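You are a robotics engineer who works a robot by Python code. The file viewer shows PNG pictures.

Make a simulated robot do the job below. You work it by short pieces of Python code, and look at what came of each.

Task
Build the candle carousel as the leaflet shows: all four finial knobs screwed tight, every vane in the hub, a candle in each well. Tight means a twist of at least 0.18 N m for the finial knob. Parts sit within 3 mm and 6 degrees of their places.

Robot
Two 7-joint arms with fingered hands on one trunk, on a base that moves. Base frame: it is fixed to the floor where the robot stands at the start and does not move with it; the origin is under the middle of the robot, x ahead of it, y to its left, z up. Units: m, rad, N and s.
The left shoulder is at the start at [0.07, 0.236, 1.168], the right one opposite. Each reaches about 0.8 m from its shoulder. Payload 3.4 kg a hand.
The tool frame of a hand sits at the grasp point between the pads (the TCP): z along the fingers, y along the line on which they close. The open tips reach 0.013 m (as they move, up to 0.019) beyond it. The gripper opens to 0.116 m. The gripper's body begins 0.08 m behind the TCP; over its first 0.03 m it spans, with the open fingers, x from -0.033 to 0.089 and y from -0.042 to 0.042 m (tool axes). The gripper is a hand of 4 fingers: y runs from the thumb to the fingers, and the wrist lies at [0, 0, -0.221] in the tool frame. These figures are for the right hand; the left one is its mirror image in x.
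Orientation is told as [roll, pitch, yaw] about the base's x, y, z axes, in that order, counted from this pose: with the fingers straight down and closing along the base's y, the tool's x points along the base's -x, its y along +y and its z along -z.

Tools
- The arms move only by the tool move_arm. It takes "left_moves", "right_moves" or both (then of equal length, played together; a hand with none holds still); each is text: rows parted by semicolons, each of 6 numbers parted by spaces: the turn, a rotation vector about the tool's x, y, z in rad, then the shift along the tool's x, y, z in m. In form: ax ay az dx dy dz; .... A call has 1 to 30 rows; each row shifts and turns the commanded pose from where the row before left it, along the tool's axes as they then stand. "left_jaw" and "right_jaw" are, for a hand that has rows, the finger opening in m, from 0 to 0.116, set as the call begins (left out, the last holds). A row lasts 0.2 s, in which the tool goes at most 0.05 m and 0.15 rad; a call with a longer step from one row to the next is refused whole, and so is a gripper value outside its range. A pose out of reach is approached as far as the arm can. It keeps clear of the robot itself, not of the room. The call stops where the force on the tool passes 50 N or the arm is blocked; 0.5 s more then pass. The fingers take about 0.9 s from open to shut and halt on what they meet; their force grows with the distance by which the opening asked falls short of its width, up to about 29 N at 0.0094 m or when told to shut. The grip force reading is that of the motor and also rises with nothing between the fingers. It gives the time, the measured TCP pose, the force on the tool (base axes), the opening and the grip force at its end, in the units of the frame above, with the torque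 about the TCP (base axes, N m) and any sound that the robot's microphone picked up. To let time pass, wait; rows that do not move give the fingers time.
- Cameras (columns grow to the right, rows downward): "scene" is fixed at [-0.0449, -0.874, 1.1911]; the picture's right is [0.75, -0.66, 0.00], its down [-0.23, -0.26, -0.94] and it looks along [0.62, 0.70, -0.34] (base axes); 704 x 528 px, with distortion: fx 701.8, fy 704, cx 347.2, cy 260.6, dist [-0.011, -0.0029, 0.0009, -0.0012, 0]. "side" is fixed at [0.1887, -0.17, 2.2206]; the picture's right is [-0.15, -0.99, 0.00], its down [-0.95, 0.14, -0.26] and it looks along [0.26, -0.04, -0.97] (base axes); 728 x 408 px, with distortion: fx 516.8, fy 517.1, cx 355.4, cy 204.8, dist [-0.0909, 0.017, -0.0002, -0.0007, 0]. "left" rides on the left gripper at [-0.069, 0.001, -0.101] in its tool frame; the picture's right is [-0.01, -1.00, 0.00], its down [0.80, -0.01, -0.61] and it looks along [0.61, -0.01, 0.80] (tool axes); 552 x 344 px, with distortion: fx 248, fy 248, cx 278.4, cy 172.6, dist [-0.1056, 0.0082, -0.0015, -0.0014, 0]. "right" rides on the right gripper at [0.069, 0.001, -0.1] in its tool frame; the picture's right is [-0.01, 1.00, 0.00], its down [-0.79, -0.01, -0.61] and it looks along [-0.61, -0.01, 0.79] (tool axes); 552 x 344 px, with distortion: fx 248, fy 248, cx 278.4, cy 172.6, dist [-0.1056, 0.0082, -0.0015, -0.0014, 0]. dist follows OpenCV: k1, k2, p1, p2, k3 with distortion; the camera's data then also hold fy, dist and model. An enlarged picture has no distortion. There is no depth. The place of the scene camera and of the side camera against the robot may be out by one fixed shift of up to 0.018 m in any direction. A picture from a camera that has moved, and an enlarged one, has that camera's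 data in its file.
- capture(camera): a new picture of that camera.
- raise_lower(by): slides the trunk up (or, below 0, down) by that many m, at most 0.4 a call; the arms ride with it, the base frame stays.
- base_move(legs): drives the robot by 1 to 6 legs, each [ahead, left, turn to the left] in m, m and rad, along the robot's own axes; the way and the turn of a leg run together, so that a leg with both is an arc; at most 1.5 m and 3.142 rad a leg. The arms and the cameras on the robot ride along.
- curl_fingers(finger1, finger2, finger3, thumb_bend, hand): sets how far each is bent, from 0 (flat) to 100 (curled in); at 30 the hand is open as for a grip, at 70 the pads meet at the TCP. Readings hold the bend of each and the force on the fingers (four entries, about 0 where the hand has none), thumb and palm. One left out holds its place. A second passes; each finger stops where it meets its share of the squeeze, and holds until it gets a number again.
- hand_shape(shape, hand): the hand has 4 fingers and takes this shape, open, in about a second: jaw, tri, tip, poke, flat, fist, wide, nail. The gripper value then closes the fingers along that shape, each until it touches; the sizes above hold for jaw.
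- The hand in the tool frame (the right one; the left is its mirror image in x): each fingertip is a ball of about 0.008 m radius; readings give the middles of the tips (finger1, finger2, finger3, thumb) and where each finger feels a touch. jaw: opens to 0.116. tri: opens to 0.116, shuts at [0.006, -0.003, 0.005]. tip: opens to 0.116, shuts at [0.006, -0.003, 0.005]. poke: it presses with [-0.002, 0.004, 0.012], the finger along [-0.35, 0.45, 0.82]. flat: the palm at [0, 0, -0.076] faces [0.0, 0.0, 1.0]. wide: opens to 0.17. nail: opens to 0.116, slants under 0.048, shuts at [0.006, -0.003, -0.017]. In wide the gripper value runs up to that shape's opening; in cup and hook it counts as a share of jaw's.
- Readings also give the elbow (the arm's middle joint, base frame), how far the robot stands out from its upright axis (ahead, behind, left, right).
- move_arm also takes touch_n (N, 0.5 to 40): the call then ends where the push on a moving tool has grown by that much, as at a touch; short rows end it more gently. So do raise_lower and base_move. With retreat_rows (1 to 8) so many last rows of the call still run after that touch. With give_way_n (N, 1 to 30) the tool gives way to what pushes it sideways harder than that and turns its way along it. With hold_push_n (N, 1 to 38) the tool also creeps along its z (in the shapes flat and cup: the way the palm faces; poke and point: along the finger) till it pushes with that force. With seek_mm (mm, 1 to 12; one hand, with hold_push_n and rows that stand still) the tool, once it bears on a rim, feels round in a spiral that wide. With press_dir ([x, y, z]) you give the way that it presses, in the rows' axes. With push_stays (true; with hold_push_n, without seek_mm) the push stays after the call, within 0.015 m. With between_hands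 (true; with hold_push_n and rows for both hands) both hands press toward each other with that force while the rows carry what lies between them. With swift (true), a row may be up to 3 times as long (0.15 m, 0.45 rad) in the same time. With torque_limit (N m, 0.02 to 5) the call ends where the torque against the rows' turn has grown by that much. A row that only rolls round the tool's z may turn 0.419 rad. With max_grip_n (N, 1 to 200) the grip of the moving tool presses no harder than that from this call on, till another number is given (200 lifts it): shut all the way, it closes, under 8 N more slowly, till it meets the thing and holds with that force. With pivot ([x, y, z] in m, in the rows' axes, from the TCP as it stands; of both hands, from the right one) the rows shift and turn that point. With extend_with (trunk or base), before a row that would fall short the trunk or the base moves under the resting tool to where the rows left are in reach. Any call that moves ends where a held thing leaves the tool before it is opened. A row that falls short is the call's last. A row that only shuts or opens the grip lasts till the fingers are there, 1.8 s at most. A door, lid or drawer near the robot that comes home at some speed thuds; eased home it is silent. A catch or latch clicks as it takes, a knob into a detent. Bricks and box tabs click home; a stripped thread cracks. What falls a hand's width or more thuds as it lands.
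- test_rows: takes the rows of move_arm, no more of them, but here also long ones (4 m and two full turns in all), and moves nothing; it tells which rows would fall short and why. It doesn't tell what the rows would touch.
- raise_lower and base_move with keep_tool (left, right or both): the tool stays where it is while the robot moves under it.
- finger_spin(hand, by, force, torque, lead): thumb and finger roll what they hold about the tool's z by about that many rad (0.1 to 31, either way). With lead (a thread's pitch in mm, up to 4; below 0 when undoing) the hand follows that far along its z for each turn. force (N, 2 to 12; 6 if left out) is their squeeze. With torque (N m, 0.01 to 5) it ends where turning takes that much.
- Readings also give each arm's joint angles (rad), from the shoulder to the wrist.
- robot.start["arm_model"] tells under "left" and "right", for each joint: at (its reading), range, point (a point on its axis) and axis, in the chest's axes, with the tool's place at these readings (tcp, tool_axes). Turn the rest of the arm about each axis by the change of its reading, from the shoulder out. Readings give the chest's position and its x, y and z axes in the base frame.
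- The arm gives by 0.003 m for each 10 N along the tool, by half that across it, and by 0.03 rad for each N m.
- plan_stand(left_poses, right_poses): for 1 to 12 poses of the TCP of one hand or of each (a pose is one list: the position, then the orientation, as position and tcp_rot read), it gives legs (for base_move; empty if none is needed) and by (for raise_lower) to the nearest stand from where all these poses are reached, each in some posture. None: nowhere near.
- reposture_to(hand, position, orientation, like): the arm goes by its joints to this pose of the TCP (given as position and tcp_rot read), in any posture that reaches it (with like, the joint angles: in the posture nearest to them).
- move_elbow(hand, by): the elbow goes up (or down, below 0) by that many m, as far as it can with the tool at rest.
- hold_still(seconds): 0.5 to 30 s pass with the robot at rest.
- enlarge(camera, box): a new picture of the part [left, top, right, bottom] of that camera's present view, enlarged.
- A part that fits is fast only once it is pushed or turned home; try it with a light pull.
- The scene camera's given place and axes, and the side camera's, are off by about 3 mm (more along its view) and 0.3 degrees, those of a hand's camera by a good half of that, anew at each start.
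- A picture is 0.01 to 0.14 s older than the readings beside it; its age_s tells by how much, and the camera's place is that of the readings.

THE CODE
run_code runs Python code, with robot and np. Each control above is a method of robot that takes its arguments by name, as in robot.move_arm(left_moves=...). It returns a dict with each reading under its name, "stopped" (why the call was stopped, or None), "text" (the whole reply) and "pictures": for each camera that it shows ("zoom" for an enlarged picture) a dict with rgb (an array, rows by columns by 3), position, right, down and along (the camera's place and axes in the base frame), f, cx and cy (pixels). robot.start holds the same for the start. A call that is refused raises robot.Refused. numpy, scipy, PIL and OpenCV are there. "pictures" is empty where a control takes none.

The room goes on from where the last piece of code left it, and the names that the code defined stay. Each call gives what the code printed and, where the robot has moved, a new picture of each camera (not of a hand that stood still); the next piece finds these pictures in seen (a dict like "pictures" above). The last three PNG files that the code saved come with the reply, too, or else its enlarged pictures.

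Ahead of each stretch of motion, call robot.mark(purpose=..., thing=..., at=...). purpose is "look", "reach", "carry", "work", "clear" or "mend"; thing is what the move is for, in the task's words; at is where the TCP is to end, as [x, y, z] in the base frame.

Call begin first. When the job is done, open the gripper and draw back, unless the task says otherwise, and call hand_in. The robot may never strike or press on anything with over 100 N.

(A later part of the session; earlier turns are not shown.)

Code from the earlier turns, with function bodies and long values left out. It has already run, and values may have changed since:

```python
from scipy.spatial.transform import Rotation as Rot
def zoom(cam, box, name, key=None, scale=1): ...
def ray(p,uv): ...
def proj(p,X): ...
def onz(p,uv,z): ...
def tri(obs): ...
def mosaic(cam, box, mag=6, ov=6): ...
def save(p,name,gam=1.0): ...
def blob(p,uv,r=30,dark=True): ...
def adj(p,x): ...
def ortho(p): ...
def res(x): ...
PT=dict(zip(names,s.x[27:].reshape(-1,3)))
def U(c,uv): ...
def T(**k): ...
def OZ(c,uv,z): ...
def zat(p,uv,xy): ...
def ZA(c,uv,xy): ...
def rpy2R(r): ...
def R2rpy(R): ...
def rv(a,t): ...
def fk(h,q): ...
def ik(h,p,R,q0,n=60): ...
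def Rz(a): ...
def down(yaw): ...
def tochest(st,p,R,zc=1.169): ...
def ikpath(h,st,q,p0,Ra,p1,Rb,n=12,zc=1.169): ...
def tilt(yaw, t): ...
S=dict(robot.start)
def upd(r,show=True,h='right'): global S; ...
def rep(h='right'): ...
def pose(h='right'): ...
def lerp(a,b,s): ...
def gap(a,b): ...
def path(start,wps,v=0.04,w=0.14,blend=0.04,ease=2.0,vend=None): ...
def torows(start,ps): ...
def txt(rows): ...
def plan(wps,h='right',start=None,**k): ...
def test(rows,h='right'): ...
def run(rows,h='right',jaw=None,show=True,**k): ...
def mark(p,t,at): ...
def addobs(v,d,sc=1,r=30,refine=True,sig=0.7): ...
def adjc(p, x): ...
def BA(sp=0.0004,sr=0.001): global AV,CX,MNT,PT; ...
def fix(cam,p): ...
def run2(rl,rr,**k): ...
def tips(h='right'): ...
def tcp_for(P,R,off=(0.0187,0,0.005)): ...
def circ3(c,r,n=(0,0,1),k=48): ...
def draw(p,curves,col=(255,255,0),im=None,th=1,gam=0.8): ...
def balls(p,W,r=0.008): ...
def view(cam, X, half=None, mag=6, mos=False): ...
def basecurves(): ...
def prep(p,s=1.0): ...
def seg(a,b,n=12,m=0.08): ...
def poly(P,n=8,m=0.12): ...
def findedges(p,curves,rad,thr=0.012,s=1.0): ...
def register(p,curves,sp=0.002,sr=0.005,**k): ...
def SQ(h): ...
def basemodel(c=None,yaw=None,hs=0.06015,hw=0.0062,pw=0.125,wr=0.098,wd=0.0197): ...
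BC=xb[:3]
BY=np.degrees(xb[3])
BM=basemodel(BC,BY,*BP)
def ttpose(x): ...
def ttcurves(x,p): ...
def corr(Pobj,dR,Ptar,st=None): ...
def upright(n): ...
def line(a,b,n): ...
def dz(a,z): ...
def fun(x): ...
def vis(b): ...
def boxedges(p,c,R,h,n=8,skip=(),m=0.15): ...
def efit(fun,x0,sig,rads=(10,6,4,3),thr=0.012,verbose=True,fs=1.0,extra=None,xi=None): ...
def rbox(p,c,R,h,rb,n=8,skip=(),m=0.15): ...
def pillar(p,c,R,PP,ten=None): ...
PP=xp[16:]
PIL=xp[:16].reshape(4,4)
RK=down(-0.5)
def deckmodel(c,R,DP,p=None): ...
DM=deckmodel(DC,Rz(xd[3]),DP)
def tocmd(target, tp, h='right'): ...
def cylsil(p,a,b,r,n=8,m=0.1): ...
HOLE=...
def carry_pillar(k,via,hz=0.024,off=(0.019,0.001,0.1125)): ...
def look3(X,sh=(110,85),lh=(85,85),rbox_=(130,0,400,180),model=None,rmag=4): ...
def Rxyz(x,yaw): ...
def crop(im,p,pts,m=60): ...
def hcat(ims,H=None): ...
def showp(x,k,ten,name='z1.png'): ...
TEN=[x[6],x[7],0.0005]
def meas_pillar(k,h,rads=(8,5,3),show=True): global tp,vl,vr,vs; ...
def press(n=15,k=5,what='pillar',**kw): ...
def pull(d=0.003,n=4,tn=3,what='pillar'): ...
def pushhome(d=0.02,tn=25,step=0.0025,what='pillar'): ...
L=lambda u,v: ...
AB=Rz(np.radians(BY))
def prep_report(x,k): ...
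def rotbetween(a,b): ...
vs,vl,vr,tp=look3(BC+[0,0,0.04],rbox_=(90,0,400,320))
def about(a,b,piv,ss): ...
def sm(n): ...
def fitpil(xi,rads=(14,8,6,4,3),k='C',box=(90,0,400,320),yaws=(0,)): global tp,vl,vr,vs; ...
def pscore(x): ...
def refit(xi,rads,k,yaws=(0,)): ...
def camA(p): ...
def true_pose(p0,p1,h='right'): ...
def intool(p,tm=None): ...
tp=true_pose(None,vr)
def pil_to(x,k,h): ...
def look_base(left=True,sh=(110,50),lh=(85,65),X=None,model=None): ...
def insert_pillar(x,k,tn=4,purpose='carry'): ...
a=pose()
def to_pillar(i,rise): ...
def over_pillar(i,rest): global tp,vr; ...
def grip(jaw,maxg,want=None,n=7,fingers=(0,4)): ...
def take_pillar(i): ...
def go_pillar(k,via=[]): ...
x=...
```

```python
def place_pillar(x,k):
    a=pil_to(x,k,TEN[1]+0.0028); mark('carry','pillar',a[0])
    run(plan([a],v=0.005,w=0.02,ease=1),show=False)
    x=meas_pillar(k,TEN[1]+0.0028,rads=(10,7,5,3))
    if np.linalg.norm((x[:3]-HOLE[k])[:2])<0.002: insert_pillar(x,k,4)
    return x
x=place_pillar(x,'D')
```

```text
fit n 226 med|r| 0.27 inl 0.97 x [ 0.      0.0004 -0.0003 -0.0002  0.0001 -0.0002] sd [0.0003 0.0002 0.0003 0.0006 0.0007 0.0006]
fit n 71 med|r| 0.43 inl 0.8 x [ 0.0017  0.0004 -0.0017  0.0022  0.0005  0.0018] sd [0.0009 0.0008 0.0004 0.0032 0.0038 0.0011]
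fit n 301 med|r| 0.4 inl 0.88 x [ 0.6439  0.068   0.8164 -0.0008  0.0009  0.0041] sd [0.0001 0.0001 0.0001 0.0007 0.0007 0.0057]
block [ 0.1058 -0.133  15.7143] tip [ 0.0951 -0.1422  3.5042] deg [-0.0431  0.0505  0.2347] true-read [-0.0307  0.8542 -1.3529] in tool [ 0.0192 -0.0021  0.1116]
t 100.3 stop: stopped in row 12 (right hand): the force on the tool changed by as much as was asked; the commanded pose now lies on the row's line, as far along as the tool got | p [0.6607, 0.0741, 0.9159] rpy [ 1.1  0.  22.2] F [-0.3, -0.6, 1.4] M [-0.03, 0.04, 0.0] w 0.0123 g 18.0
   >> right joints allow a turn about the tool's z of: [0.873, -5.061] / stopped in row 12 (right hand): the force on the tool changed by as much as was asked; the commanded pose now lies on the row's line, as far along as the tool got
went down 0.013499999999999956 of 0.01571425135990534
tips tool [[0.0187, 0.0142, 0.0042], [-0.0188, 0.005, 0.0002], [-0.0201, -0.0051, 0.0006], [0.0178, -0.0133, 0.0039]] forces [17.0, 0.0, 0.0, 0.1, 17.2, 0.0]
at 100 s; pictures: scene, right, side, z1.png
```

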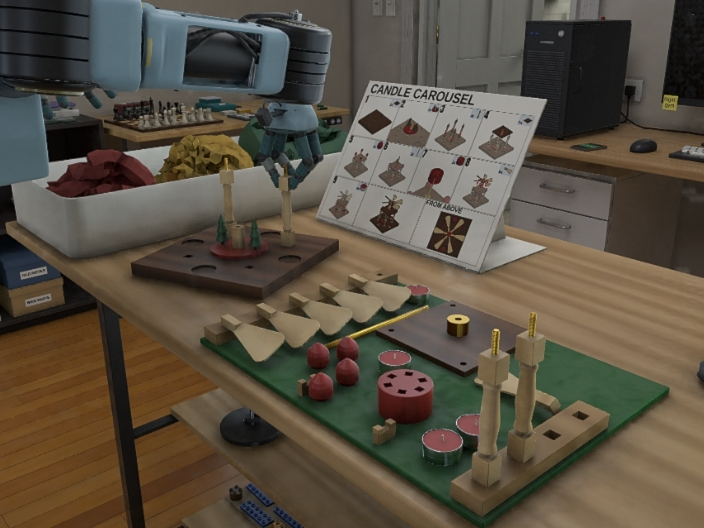

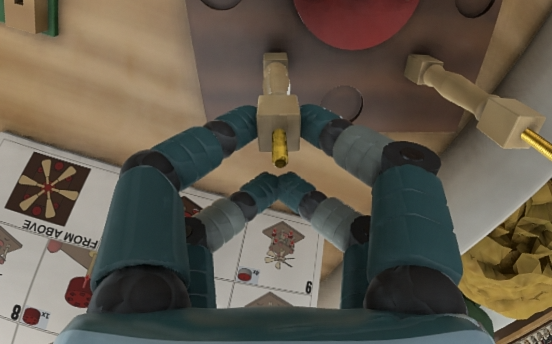

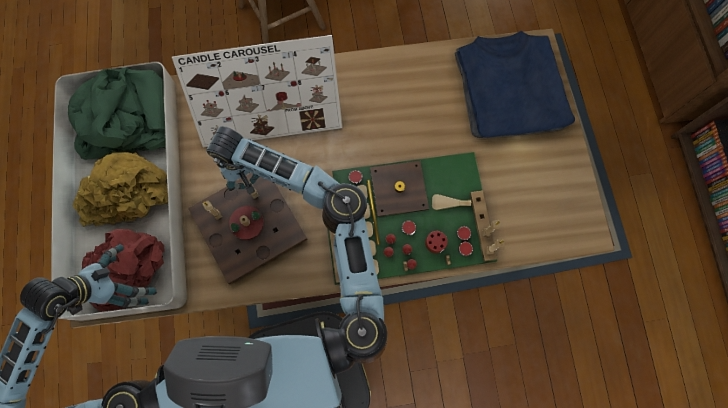

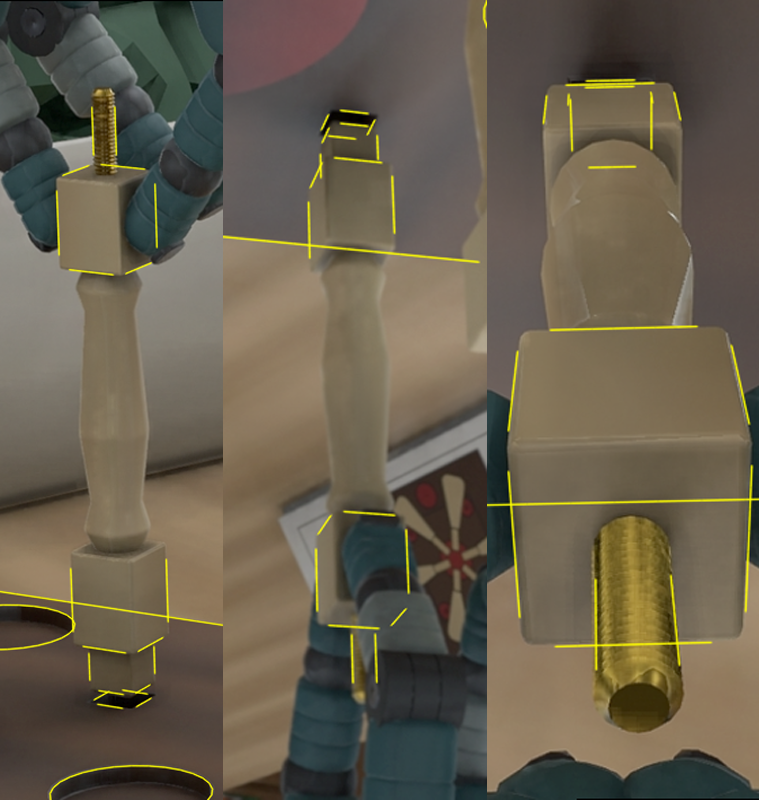

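```python
x=meas_pillar('D',0.001,rads=(10,7,5,3),show=False)
if x[2]-HOLE['D'][2]<0.003:
    r=to_pillar(1,0.065); over_pillar(1,(0,1))
```

```text
fit n 213 med|r| 0.28 inl 0.94 x [-0.      0.0003 -0.0003 -0.0001  0.0001 -0.0003] sd [0.0003 0.0002 0.0003 0.0006 0.0007 0.0006]
fit n 59 med|r| 0.29 inl 0.88 x [ 0.0027  0.0015 -0.002   0.002   0.0001  0.002 ] sd [0.0008 0.0008 0.0004 0.0031 0.0036 0.0012]
fit n 264 med|r| 0.46 inl 0.87 x [ 0.6436  0.0683  0.8012 -0.0007 -0.0006  0.0019] sd [0.0001 0.0001 0.0001 0.0007 0.0008 0.0061]
block [-0.2207  0.1898  0.5615] tip [ -0.2131   0.1808 -11.6485] deg [-0.0422 -0.0359  0.1088] true-read [ 0.5807  1.163  -3.2174] in tool [ 0.0188 -0.0022  0.1114]
t 107.1 stop: None | p [0.4494, -0.5613, 0.9585] rpy [ 0.1 -0.2 -0.8] F [-0.8, -0.1, 0.6] M [-0.01, 0.01, 0.02] w 0.0401 g 0.2
   >> right joints allow a turn about the tool's z of: [1.571, -4.189]
fit n 156 med|r| 0.3 inl 0.93 x [ 0.0012 -0.0027  0.0007  0.0014  0.0011  0.0001] sd [0.0001 0.0001 0.0002 0.0006 0.0009 0.0005]
true-read [-0.0002  0.0005 -0.0012]
at 107 s; pictures: scene, right, side, z1.png
```

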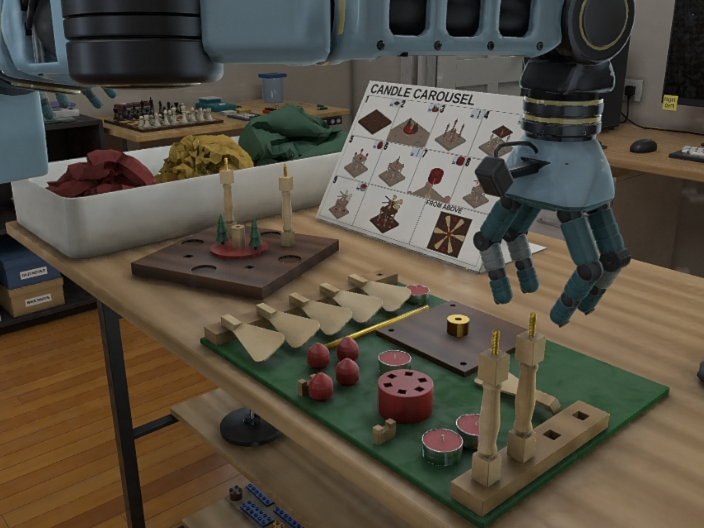

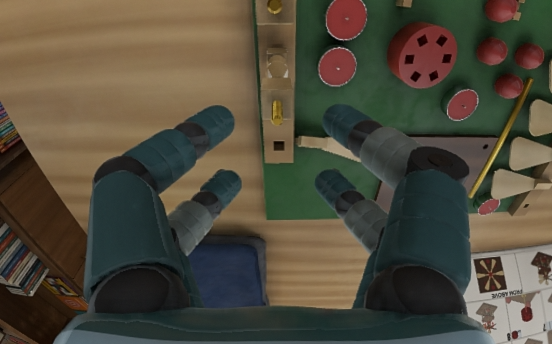

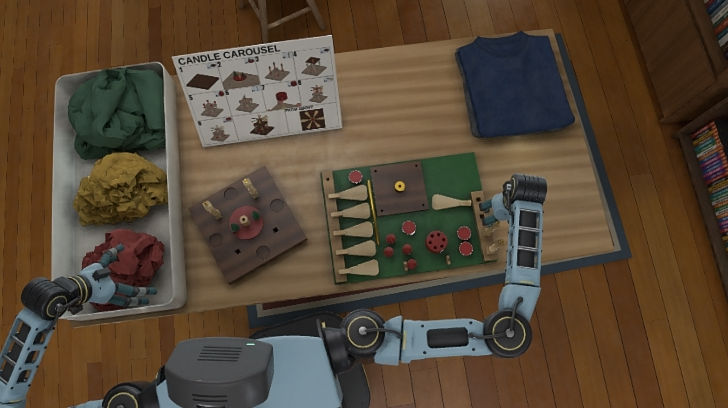

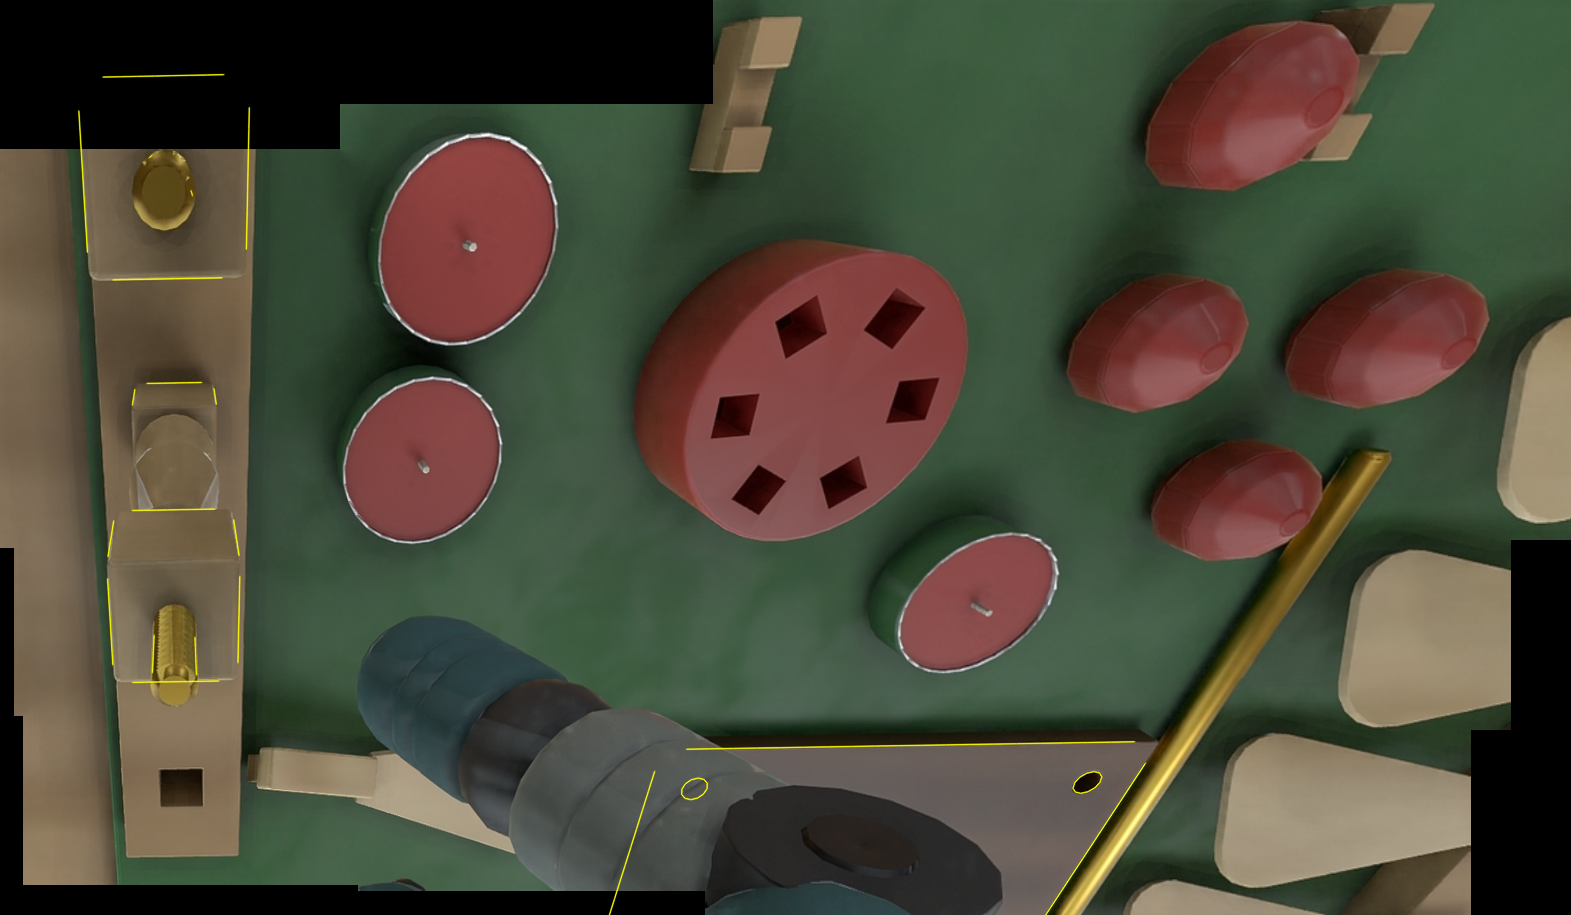

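```python
def ok_rows(rows,h='right'):
    t=robot.test_rows(**{h+'_moves':txt(rows[:30])})['text']; good='every row is in reach' in t
    if not good: print(t[:700])
    return good
def go_pillar(k,via=[]):
    rows,hov=carry_pillar(k,via,hz=0.021,off=(0.019,-0.001,0.1125))
    if not ok_rows(rows): return False
    mark('carry','pillar',hov); run(rows); return True
if take_pillar(1) and go_pillar('A'):
    x=meas_pillar('A',(0.019,-0.001,0.1125),rads=(22,14,8,5,3))
```

```text
t 110.5 stop: None | p [0.4536, -0.5612, 0.917] rpy [ 0.2 -0.2 -0.8] F [0.4, -0.1, 0.2] M [0.02, 0.02, 0.0] w 0.0116 g 17.5
   >> right joints allow a turn about the tool's z of: [1.745, -4.189]
tips tool [[0.0193, 0.0145, 0.0047], [-0.019, 0.0049, 0.0011], [-0.019, -0.0054, 0.001], [0.02, -0.0124, 0.0047]] forces [18.5, 0.0, 0.1, 0.1, 18.2, 0.0]
t 117.2 stop: None | p [0.501, 0.1423, 0.9306] rpy [-0.1  0.3 22.7] F [0.7, 0.2, -0.9] M [-0.02, 0.0, 0.0] w 0.0115 g 17.5
   >> right joints allow a turn about the tool's z of: [0.175, -5.76]
fit n 197 med|r| 0.27 inl 0.93 x [-0.0001  0.0003 -0.      0.0001  0.     -0.0003] sd [0.0003 0.0002 0.0003 0.0006 0.0007 0.0006]
fit n 108 med|r| 0.49 inl 0.76 x [ 0.0011  0.0008 -0.0012  0.0047 -0.001   0.0003] sd [0.0005 0.0006 0.0002 0.0022 0.0021 0.0008]
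fit n 292 med|r| 0.77 inl 0.81 x [ 0.484   0.1332  0.817  -0.0244 -0.0058  0.0121] sd [0.0001 0.0001 0.0001 0.0007 0.0007 0.0065]
block [-2.6257 -0.2034 16.3333] tip [-2.5553 -0.5018  4.127 ] deg [-1.4006 -0.3304  0.6943] true-read [ 0.6354  0.3592 -2.293 ] in tool [ 0.0194 -0.0022  0.1114]
at 117 s; pictures: scene, right, side, z1.png
```

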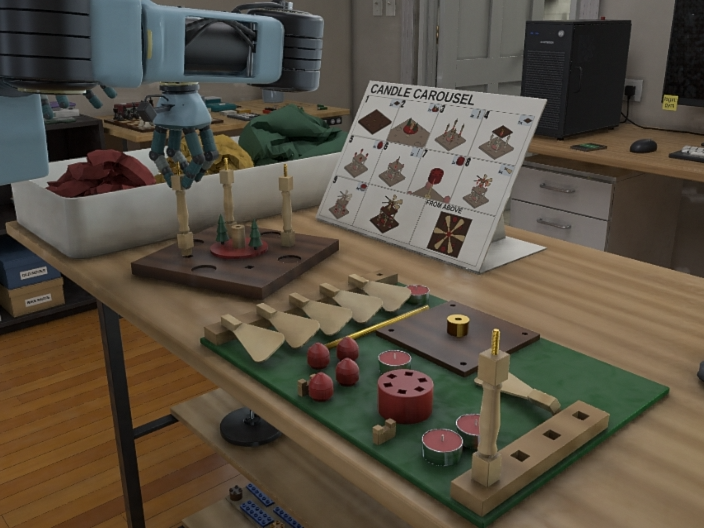

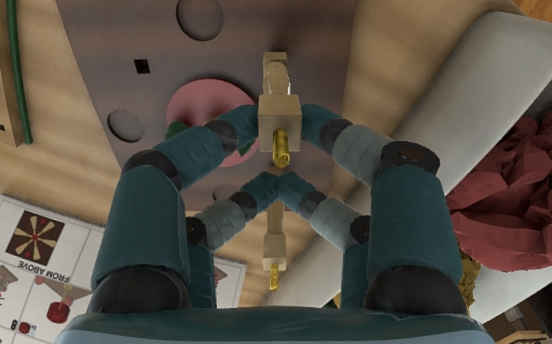

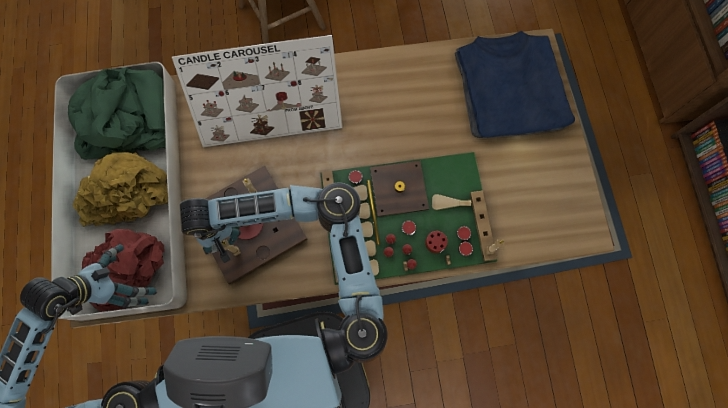

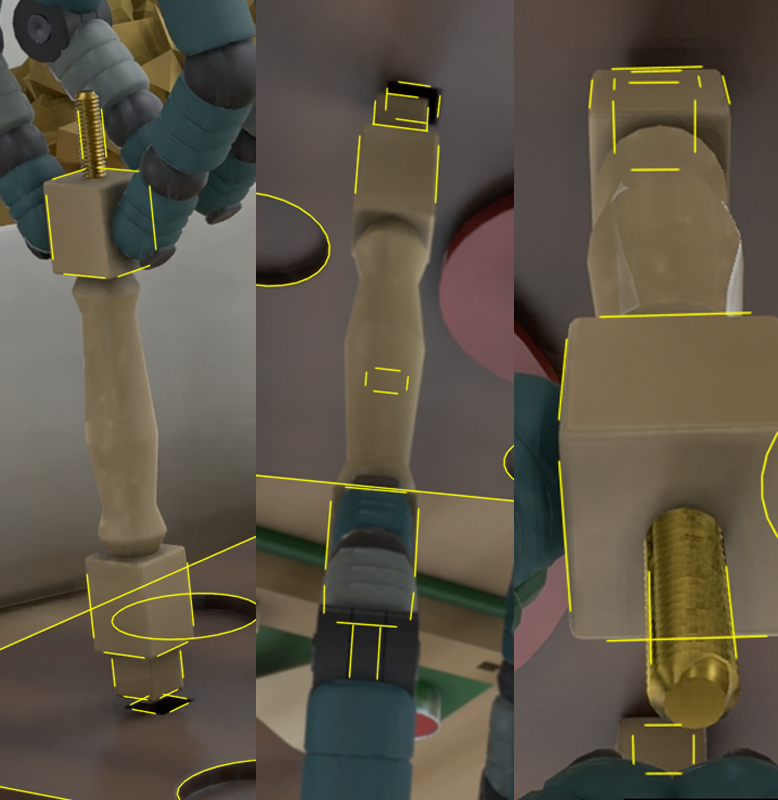

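```python
x=place_pillar(x,'A')
x=meas_pillar('A',0.001,rads=(10,7,5,3),show=False)
if x[2]-HOLE['A'][2]<0.003:
    r=to_pillar(0,0.065)
    HC=np.mean([PT[f'h{i}'] for i in range(6)],0)
    vr0=fix('right',mosaic('right',[240,0,545,200],mag=4))
    HY=np.degrees(np.arctan2(*(PT['h0']-PT['h3'])[[1,0]]))
    def hubmodel(c,R,HP):
        hr,hw,rr=HP[:3]; cur=[circ3(c,rr,R[:,2],k=40)]
        for j in range(6): cur+=poly(c+(np.array([hr,0,0])+SQ(hw))@(R@Rz(j*np.pi/3)).T,4,0.22)
        return cur
    ev=[AV['scene0'],AV['right1'],AV['right0'],AV['right2']]
    xh=efit(lambda x:[(e,hubmodel(x[:3],Rz(x[3]),x[4:])) for e in ev],np.r_[HC,np.radians(HY),0.019,0.0042,0.029],[0.002]*3+[0.02]+[0.002]*3,rads=(6,4,3))
    HC=xh[:3]; HY=np.degrees(xh[3]); HP=xh[4:]; HM=hubmodel(HC,Rz(xh[3]),HP)
    cur=DM+HM+pillar(vr0,PIL[0,:3],Rz(-0.009),PP)
    vr=register(vr0,cur,rads=(18,12,8,5,3),thr=0.008); tp=true_pose(None,vr); print('true-read',tp[0]-pose()[0]); save(draw(vr,cur),'z2.png')
```

```text
fit n 198 med|r| 0.28 inl 0.91 x [-0.0002  0.0004  0.      0.0001  0.0001  0.    ] sd [0.0003 0.0002 0.0003 0.0006 0.0007 0.0006]
fit n 104 med|r| 0.41 inl 0.93 x [ 0.0025  0.0014 -0.0015  0.0005  0.0022  0.0009] sd [0.0005 0.0005 0.0002 0.0021 0.002  0.0007]
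fit n 297 med|r| 0.63 inl 0.83 x [ 0.4875  0.1353  0.8154  0.0192 -0.0047  0.0264] sd [0.0001 0.0001 0.0001 0.0007 0.0007 0.0064]
block [ 0.8643  1.8841 14.7556] tip [0.9216 2.1181 2.5478] deg [ 1.098  -0.269   1.5151] true-read [ 0.8527  1.5895 -2.7507] in tool [ 0.0177 -0.0004  0.1114]
fit n 197 med|r| 0.28 inl 0.91 x [-0.0002  0.0004  0.      0.0001  0.0001 -0.    ] sd [0.0003 0.0002 0.0003 0.0006 0.0007 0.0006]
fit n 103 med|r| 0.44 inl 0.91 x [ 0.0025  0.0014 -0.0015  0.0004  0.0021  0.001 ] sd [0.0005 0.0005 0.0002 0.0021 0.002  0.0007]
fit n 142 med|r| 0.86 inl 0.71 x [ 0.4875  0.1355  0.801   0.0171 -0.0048  0.0066] sd [0.0001 0.0001 0.0001 0.0011 0.001  0.0096]
block [0.8409 2.0625 0.2947] tip [  0.8991   2.2718 -11.9134] deg [ 0.9821 -0.2733  0.3769] true-read [ 0.8413  1.597  -2.7595] in tool [ 0.0176 -0.0006  0.1258]
t 125.6 stop: None | p [0.406, -0.5607, 0.958] rpy [ 0.2 -0.1 -0.1] F [-1.9, 0.7, 1.1] M [0.04, 0.0, 0.0] w 0.041 g 0.2
   >> right joints allow a turn about the tool's z of: [1.745, -4.189]
fit n 536 med|r| 0.23 inl 0.94 x [ 0.4312 -0.4181  0.8197 -0.4657  0.019   0.0042  0.0288] sd [0.     0.     0.     0.0012 0.     0.     0.    ]
fit n 257 med|r| 0.17 inl 0.92 x [ 0.0002 -0.0019  0.0003  0.001   0.0015  0.0011] sd [0.0002 0.0001 0.0002 0.0007 0.0008 0.0005]
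true-read [-0.0019 -0.0009 -0.0006]
at 126 s; pictures: scene, right, side, z1.png, z2.png
```

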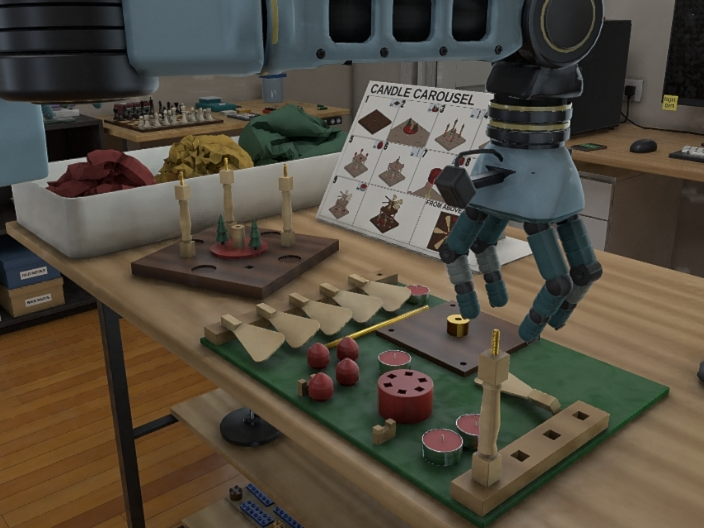

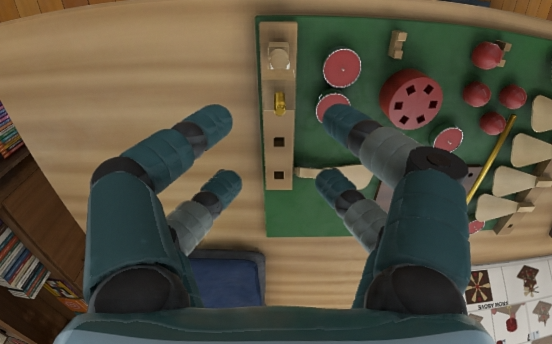

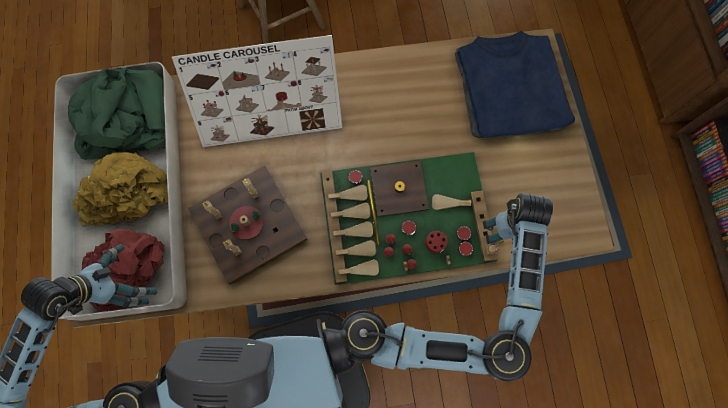

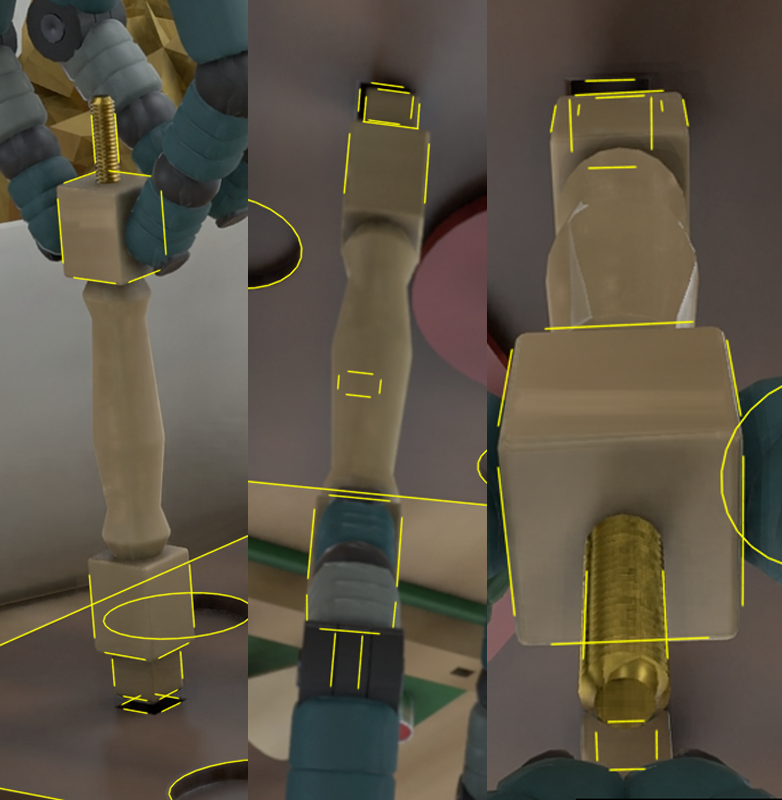

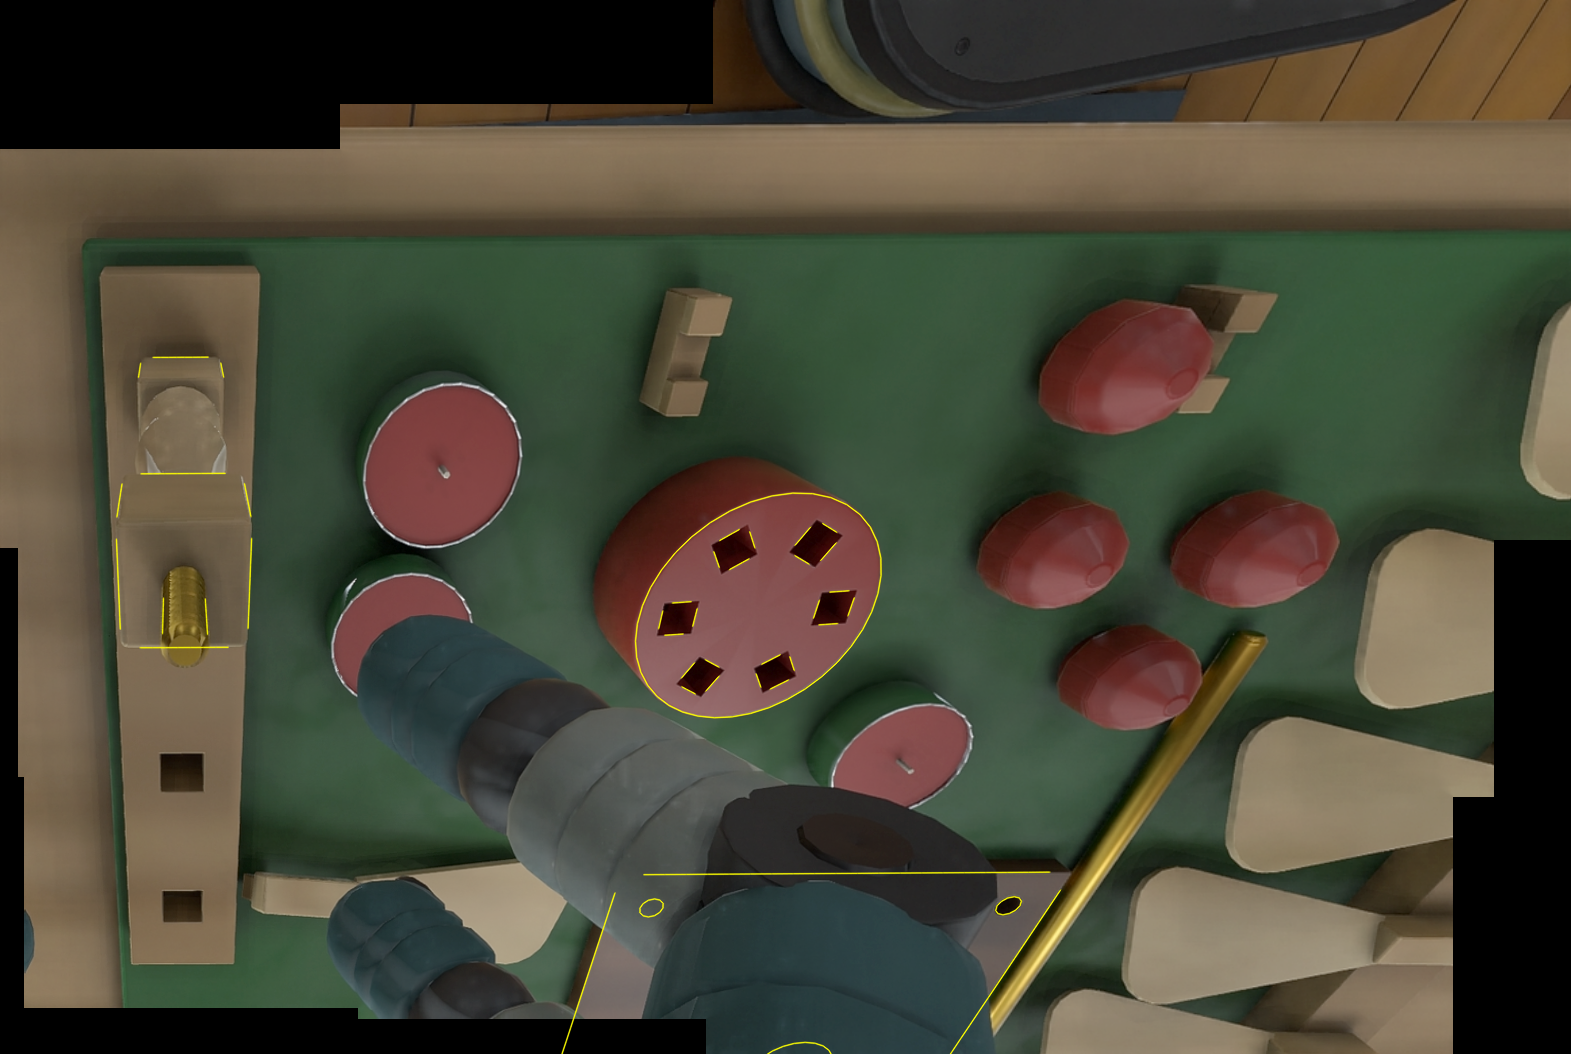

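```python
vs,vl=look_base(sh=(110,85),lh=(85,85),X=BC+[0,0,0.04])
vt=register(view('side',BC,half=(70,60)),BM,sp=0.0003,sr=0.0003,rads=(4,3))
k='A'
save(hcat([crop(draw(p,[]),p,[HOLE[k],HOLE[k]+[0,0,0.16]],70) for p in(vs,vl,vt)],800),'z1.png')
def pscore2(x,V):
    sc=[]
    for p in V:
        c=pillar(p,x[:3],Rxyz(x[3:],BY),PP,TEN if x[2]>BC[2]+0.008 else None); e=findedges(p,c,3,0.008,s=p.get('blur',1.0))
        r=((proj(p,np.vstack(c))-e[0])*e[1]).sum(1); sc.append(round(float((np.exp(-0.5*(r/1.5)**2)*e[2]).mean()),2))
    return sc
for hh in (0,0.006,0.012):
    x=efit(lambda x:[(p,pillar(p,x[:3],Rxyz(x[3:],BY),PP,TEN if hh>0.008 else None)) for p in(vs,vl,vt)],np.r_[HOLE[k]+[0,0,hh],0,0,0],[0.003]*3+[0.03]*3,rads=(14,8,5,3),thr=0.008,verbose=False)
    print(hh,1000*AB.T@(x[:3]-HOLE[k]),np.degrees(x[3:]),pscore2(x,(vs,vl,vt)))
```

```text
fit n 191 med|r| 0.28 inl 0.93 x [ 0.     -0.0011  0.0004  0.0006  0.0006 -0.0003] sd [0.0003 0.0002 0.0003 0.0006 0.0007 0.0006]
fit n 280 med|r| 0.22 inl 0.99 x [-0.      0.     -0.      0.      0.0001  0.0001] sd [0.0003 0.0003 0.0003 0.0002 0.0002 0.0003]
0 [-0.3228  0.2316  0.3918] [-0.0839 -0.0233 -2.4304] [0.83, 0.81, 0.87]
0.006 [-0.531   0.0101  4.0683] [-0.0899 -0.0668 -1.3247] [0.58, 0.62, 0.77]
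0.012 [-0.6222 -0.0381 10.2038] [-0.2679  0.017  -0.6614] [0.38, 0.4, 0.54]
at 126 s; pictures: z1.png
```

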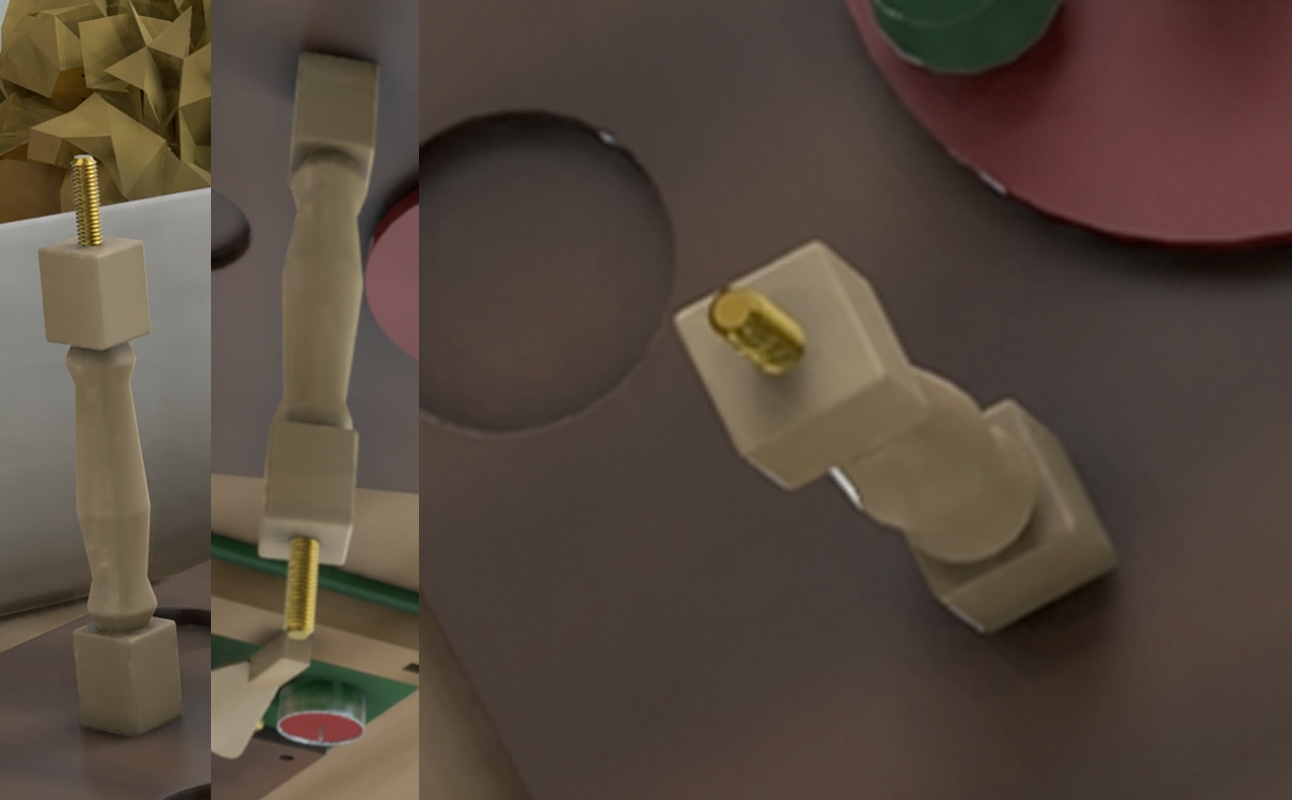

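```python
def go_pillar(k,via=[]):
    rows,hov=carry_pillar(k,via,hz=0.025,off=(0.019,-0.001,0.1115))
    if not ok_rows(rows): return False
    mark('carry','pillar',hov); run(rows); return True
if take_pillar(0) and go_pillar('B'):
    x=meas_pillar('B',(0.019,-0.001,0.1115),rads=(22,14,8,5,3))
```

```text
t 129.0 stop: None | p [0.4054, -0.5584, 0.9176] rpy [ 0.1 -0.1 -0.6] F [0.1, 0.3, 0.5] M [-0.01, 0.01, -0.02] w 0.0096 g 17.9
   >> right joints allow a turn about the tool's z of: [1.745, -4.189]
tips tool [[0.0195, 0.0161, 0.0041], [-0.0194, 0.0034, 0.002], [-0.0194, -0.0073, 0.0014], [0.0193, -0.0105, 0.0046]] forces [17.5, 0.0, 0.0, 0.0, 17.5, 0.0]
t 135.0 stop: None | p [0.5507, 0.0292, 0.9353] rpy [-0.1  0.3 22.4] F [-0.8, -0.1, -0.6] M [0.03, -0.04, -0.02] w 0.0096 g 18.4
   >> right joints allow a turn about the tool's z of: [0.349, -5.411]
fit n 173 med|r| 0.27 inl 0.92 x [-0.      0.0001 -0.0002  0.     -0.0001 -0.0001] sd [0.0003 0.0003 0.0004 0.0006 0.0008 0.0006]
fit n 74 med|r| 0.32 inl 0.84 x [ 0.0015  0.0012 -0.0006  0.0015 -0.0009  0.0033] sd [0.0006 0.0007 0.0002 0.0029 0.0026 0.001 ]
fit n 212 med|r| 1.12 inl 0.62 x [0.5342 0.0223 0.8228 0.0172 0.0037 0.0168] sd [0.0001 0.0001 0.0001 0.0009 0.001  0.0104]
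block [ 1.6084  0.108  22.1062] tip [1.5626 0.3184 9.898 ] deg [0.9872 0.2147 0.9651] true-read [ 0.5035  0.483  -1.0905] in tool [ 0.0178 -0.0004  0.1115]
at 135 s; pictures: scene, right, side, z1.png
```

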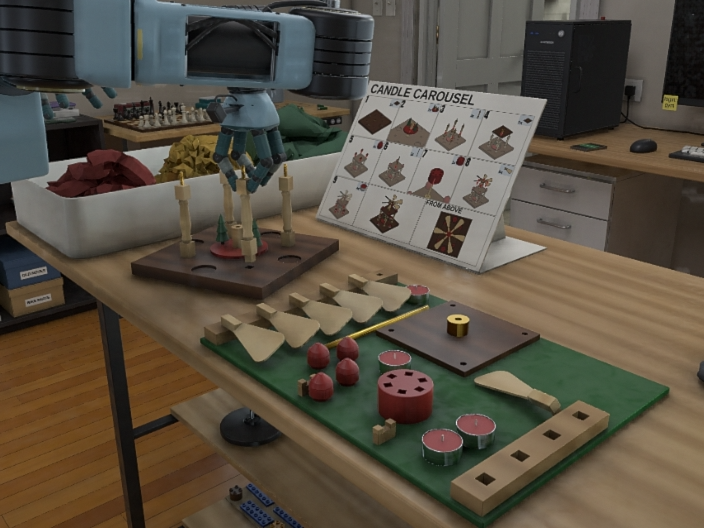

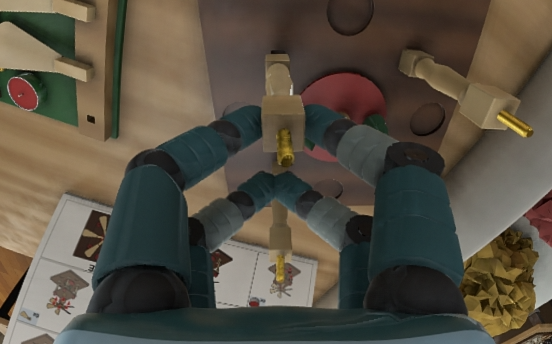

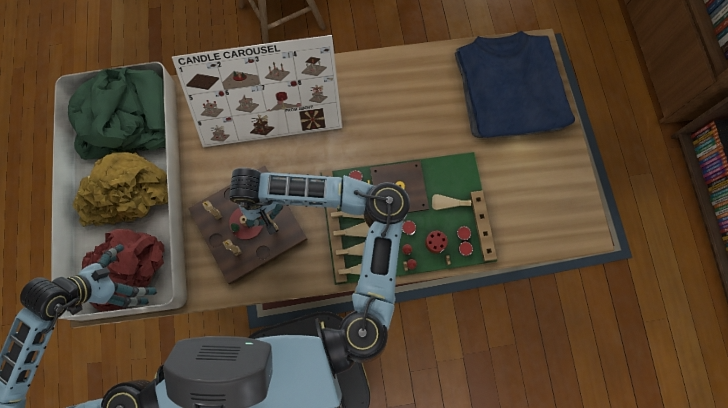

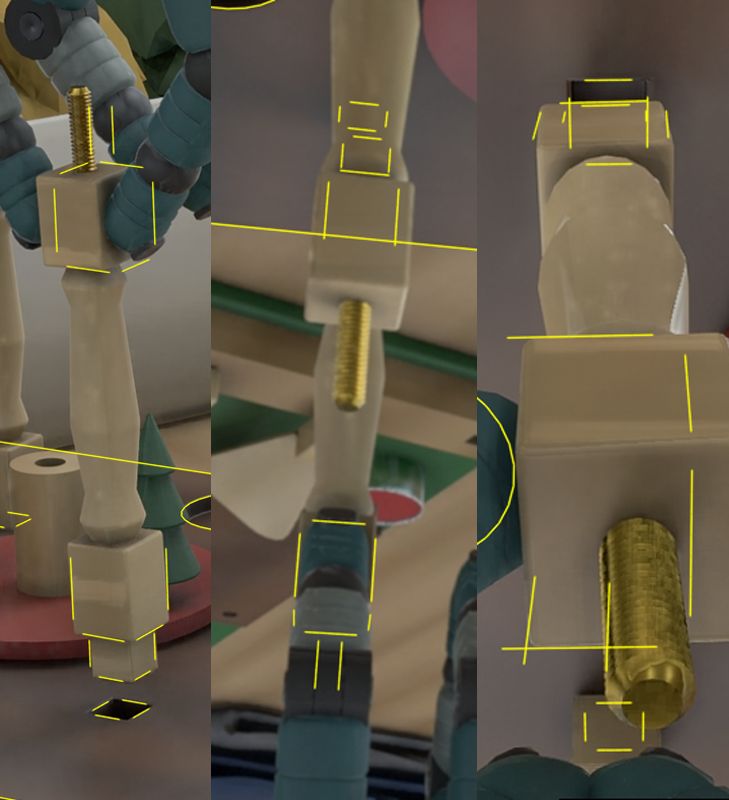

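```python
def multifit(V,starts,rads=(10,7,5,3)):
    best=None
    for xi in starts:
        x=efit(lambda x:[(p,pillar(p,x[:3],Rxyz(x[3:],BY),PP,TEN)) for p in V],xi,[0.003]*3+[0.03]*3,rads=rads,thr=0.008,verbose=False)
        sc=pscore2(x,V); print(1000*(x[:3]-HOLE['B']),np.degrees(x[3:]),sc)
        if best is None or sum(sc)>best[0]: best=(sum(sc),x)
    return best[1]
def guess(top,bot):
    a=tp[0]+tp[1]@np.array(top); b=tp[0]+tp[1]@np.array(bot); n=(a-b)/np.linalg.norm(a-b)
    return np.r_[b,Rot.from_matrix(upright(n).T).as_rotvec()[:2],0]
x=multifit((vs,vr),[guess((0.019,ty,0.003),(0.0185,-0.0005,0.1115)) for ty in (0.002,0.003,0.004)]); showp(x,'B',TEN)
```

```text
[ 1.7139 -0.1771 22.0627] [-1.318  -0.8232  1.2382] [0.85, 0.73]
[ 1.714  -0.1777 22.0629] [-1.3181 -0.8237  1.2368] [0.85, 0.73]
[ 1.7307 -0.2185 21.9099] [-1.951  -0.9869  1.7372] [0.7, 0.5]
at 135 s; pictures: z1.png
```

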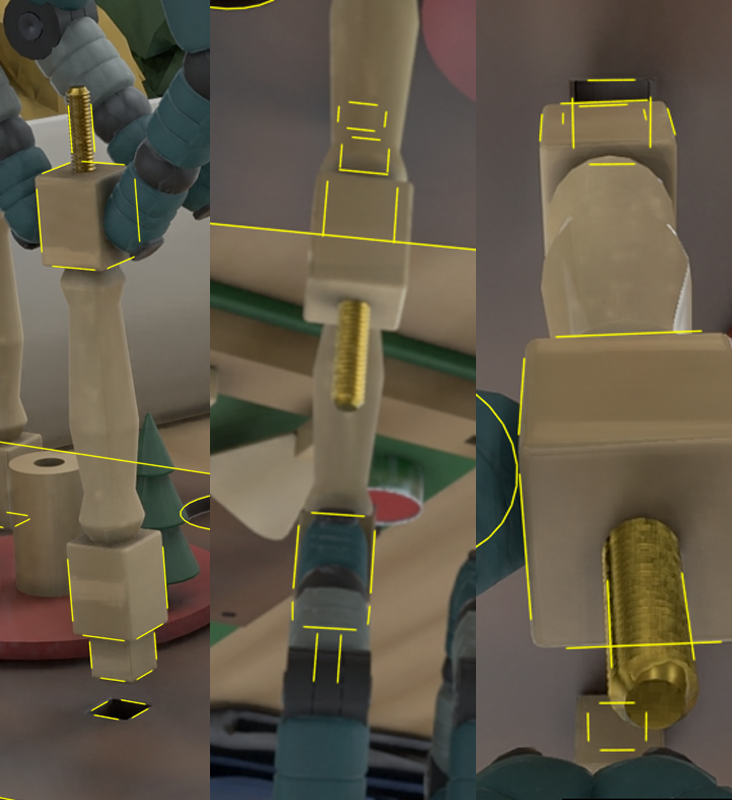

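```python
a=pil_to(x,'B',TEN[1]+0.002)
ps=line(pose(),a,3)+line(a,dz(a,-0.004),3)+line(dz(a,-0.004),dz(a,-0.0175),6)
mark('carry','pillar',dz(a,-0.0142)[0]); z0=pose()[0][2]
r=run(torows(pose(),ps),touch_n=4); print('went down',z0-pose()[0][2],'of',x[2]-BC[2])
vs=register(view('scene',BC+[0,0,0.06],half=(110,85)),BM,sp=0.0002,sr=0.0003,rads=(4,3),verbose=False)
save(draw(vs,sum([pillar(vs,HOLE[k],AB,PP) for k in 'ABCD'],[])),'z1.png')
```

```text
t 138.2 stop: stopped in row 12 (right hand): the force on the tool changed by as much as was asked; the commanded pose now lies on the row's line, as far along as the tool got | p [0.5499, 0.0269, 0.915] rpy [ 1.5  0.4 21.5] F [0.6, -0.5, 0.1] M [-0.01, -0.01, -0.01] w 0.0096 g 18.0
   >> right joints allow a turn about the tool's z of: [0.349, -5.411] / stopped in row 12 (right hand): the force on the tool changed by as much as was asked; the commanded pose now lies on the row's line, as far along as the tool got
went down 0.020299999999999985 of 0.022062654605421894
at 138 s; pictures: scene, right, side, z1.png
```

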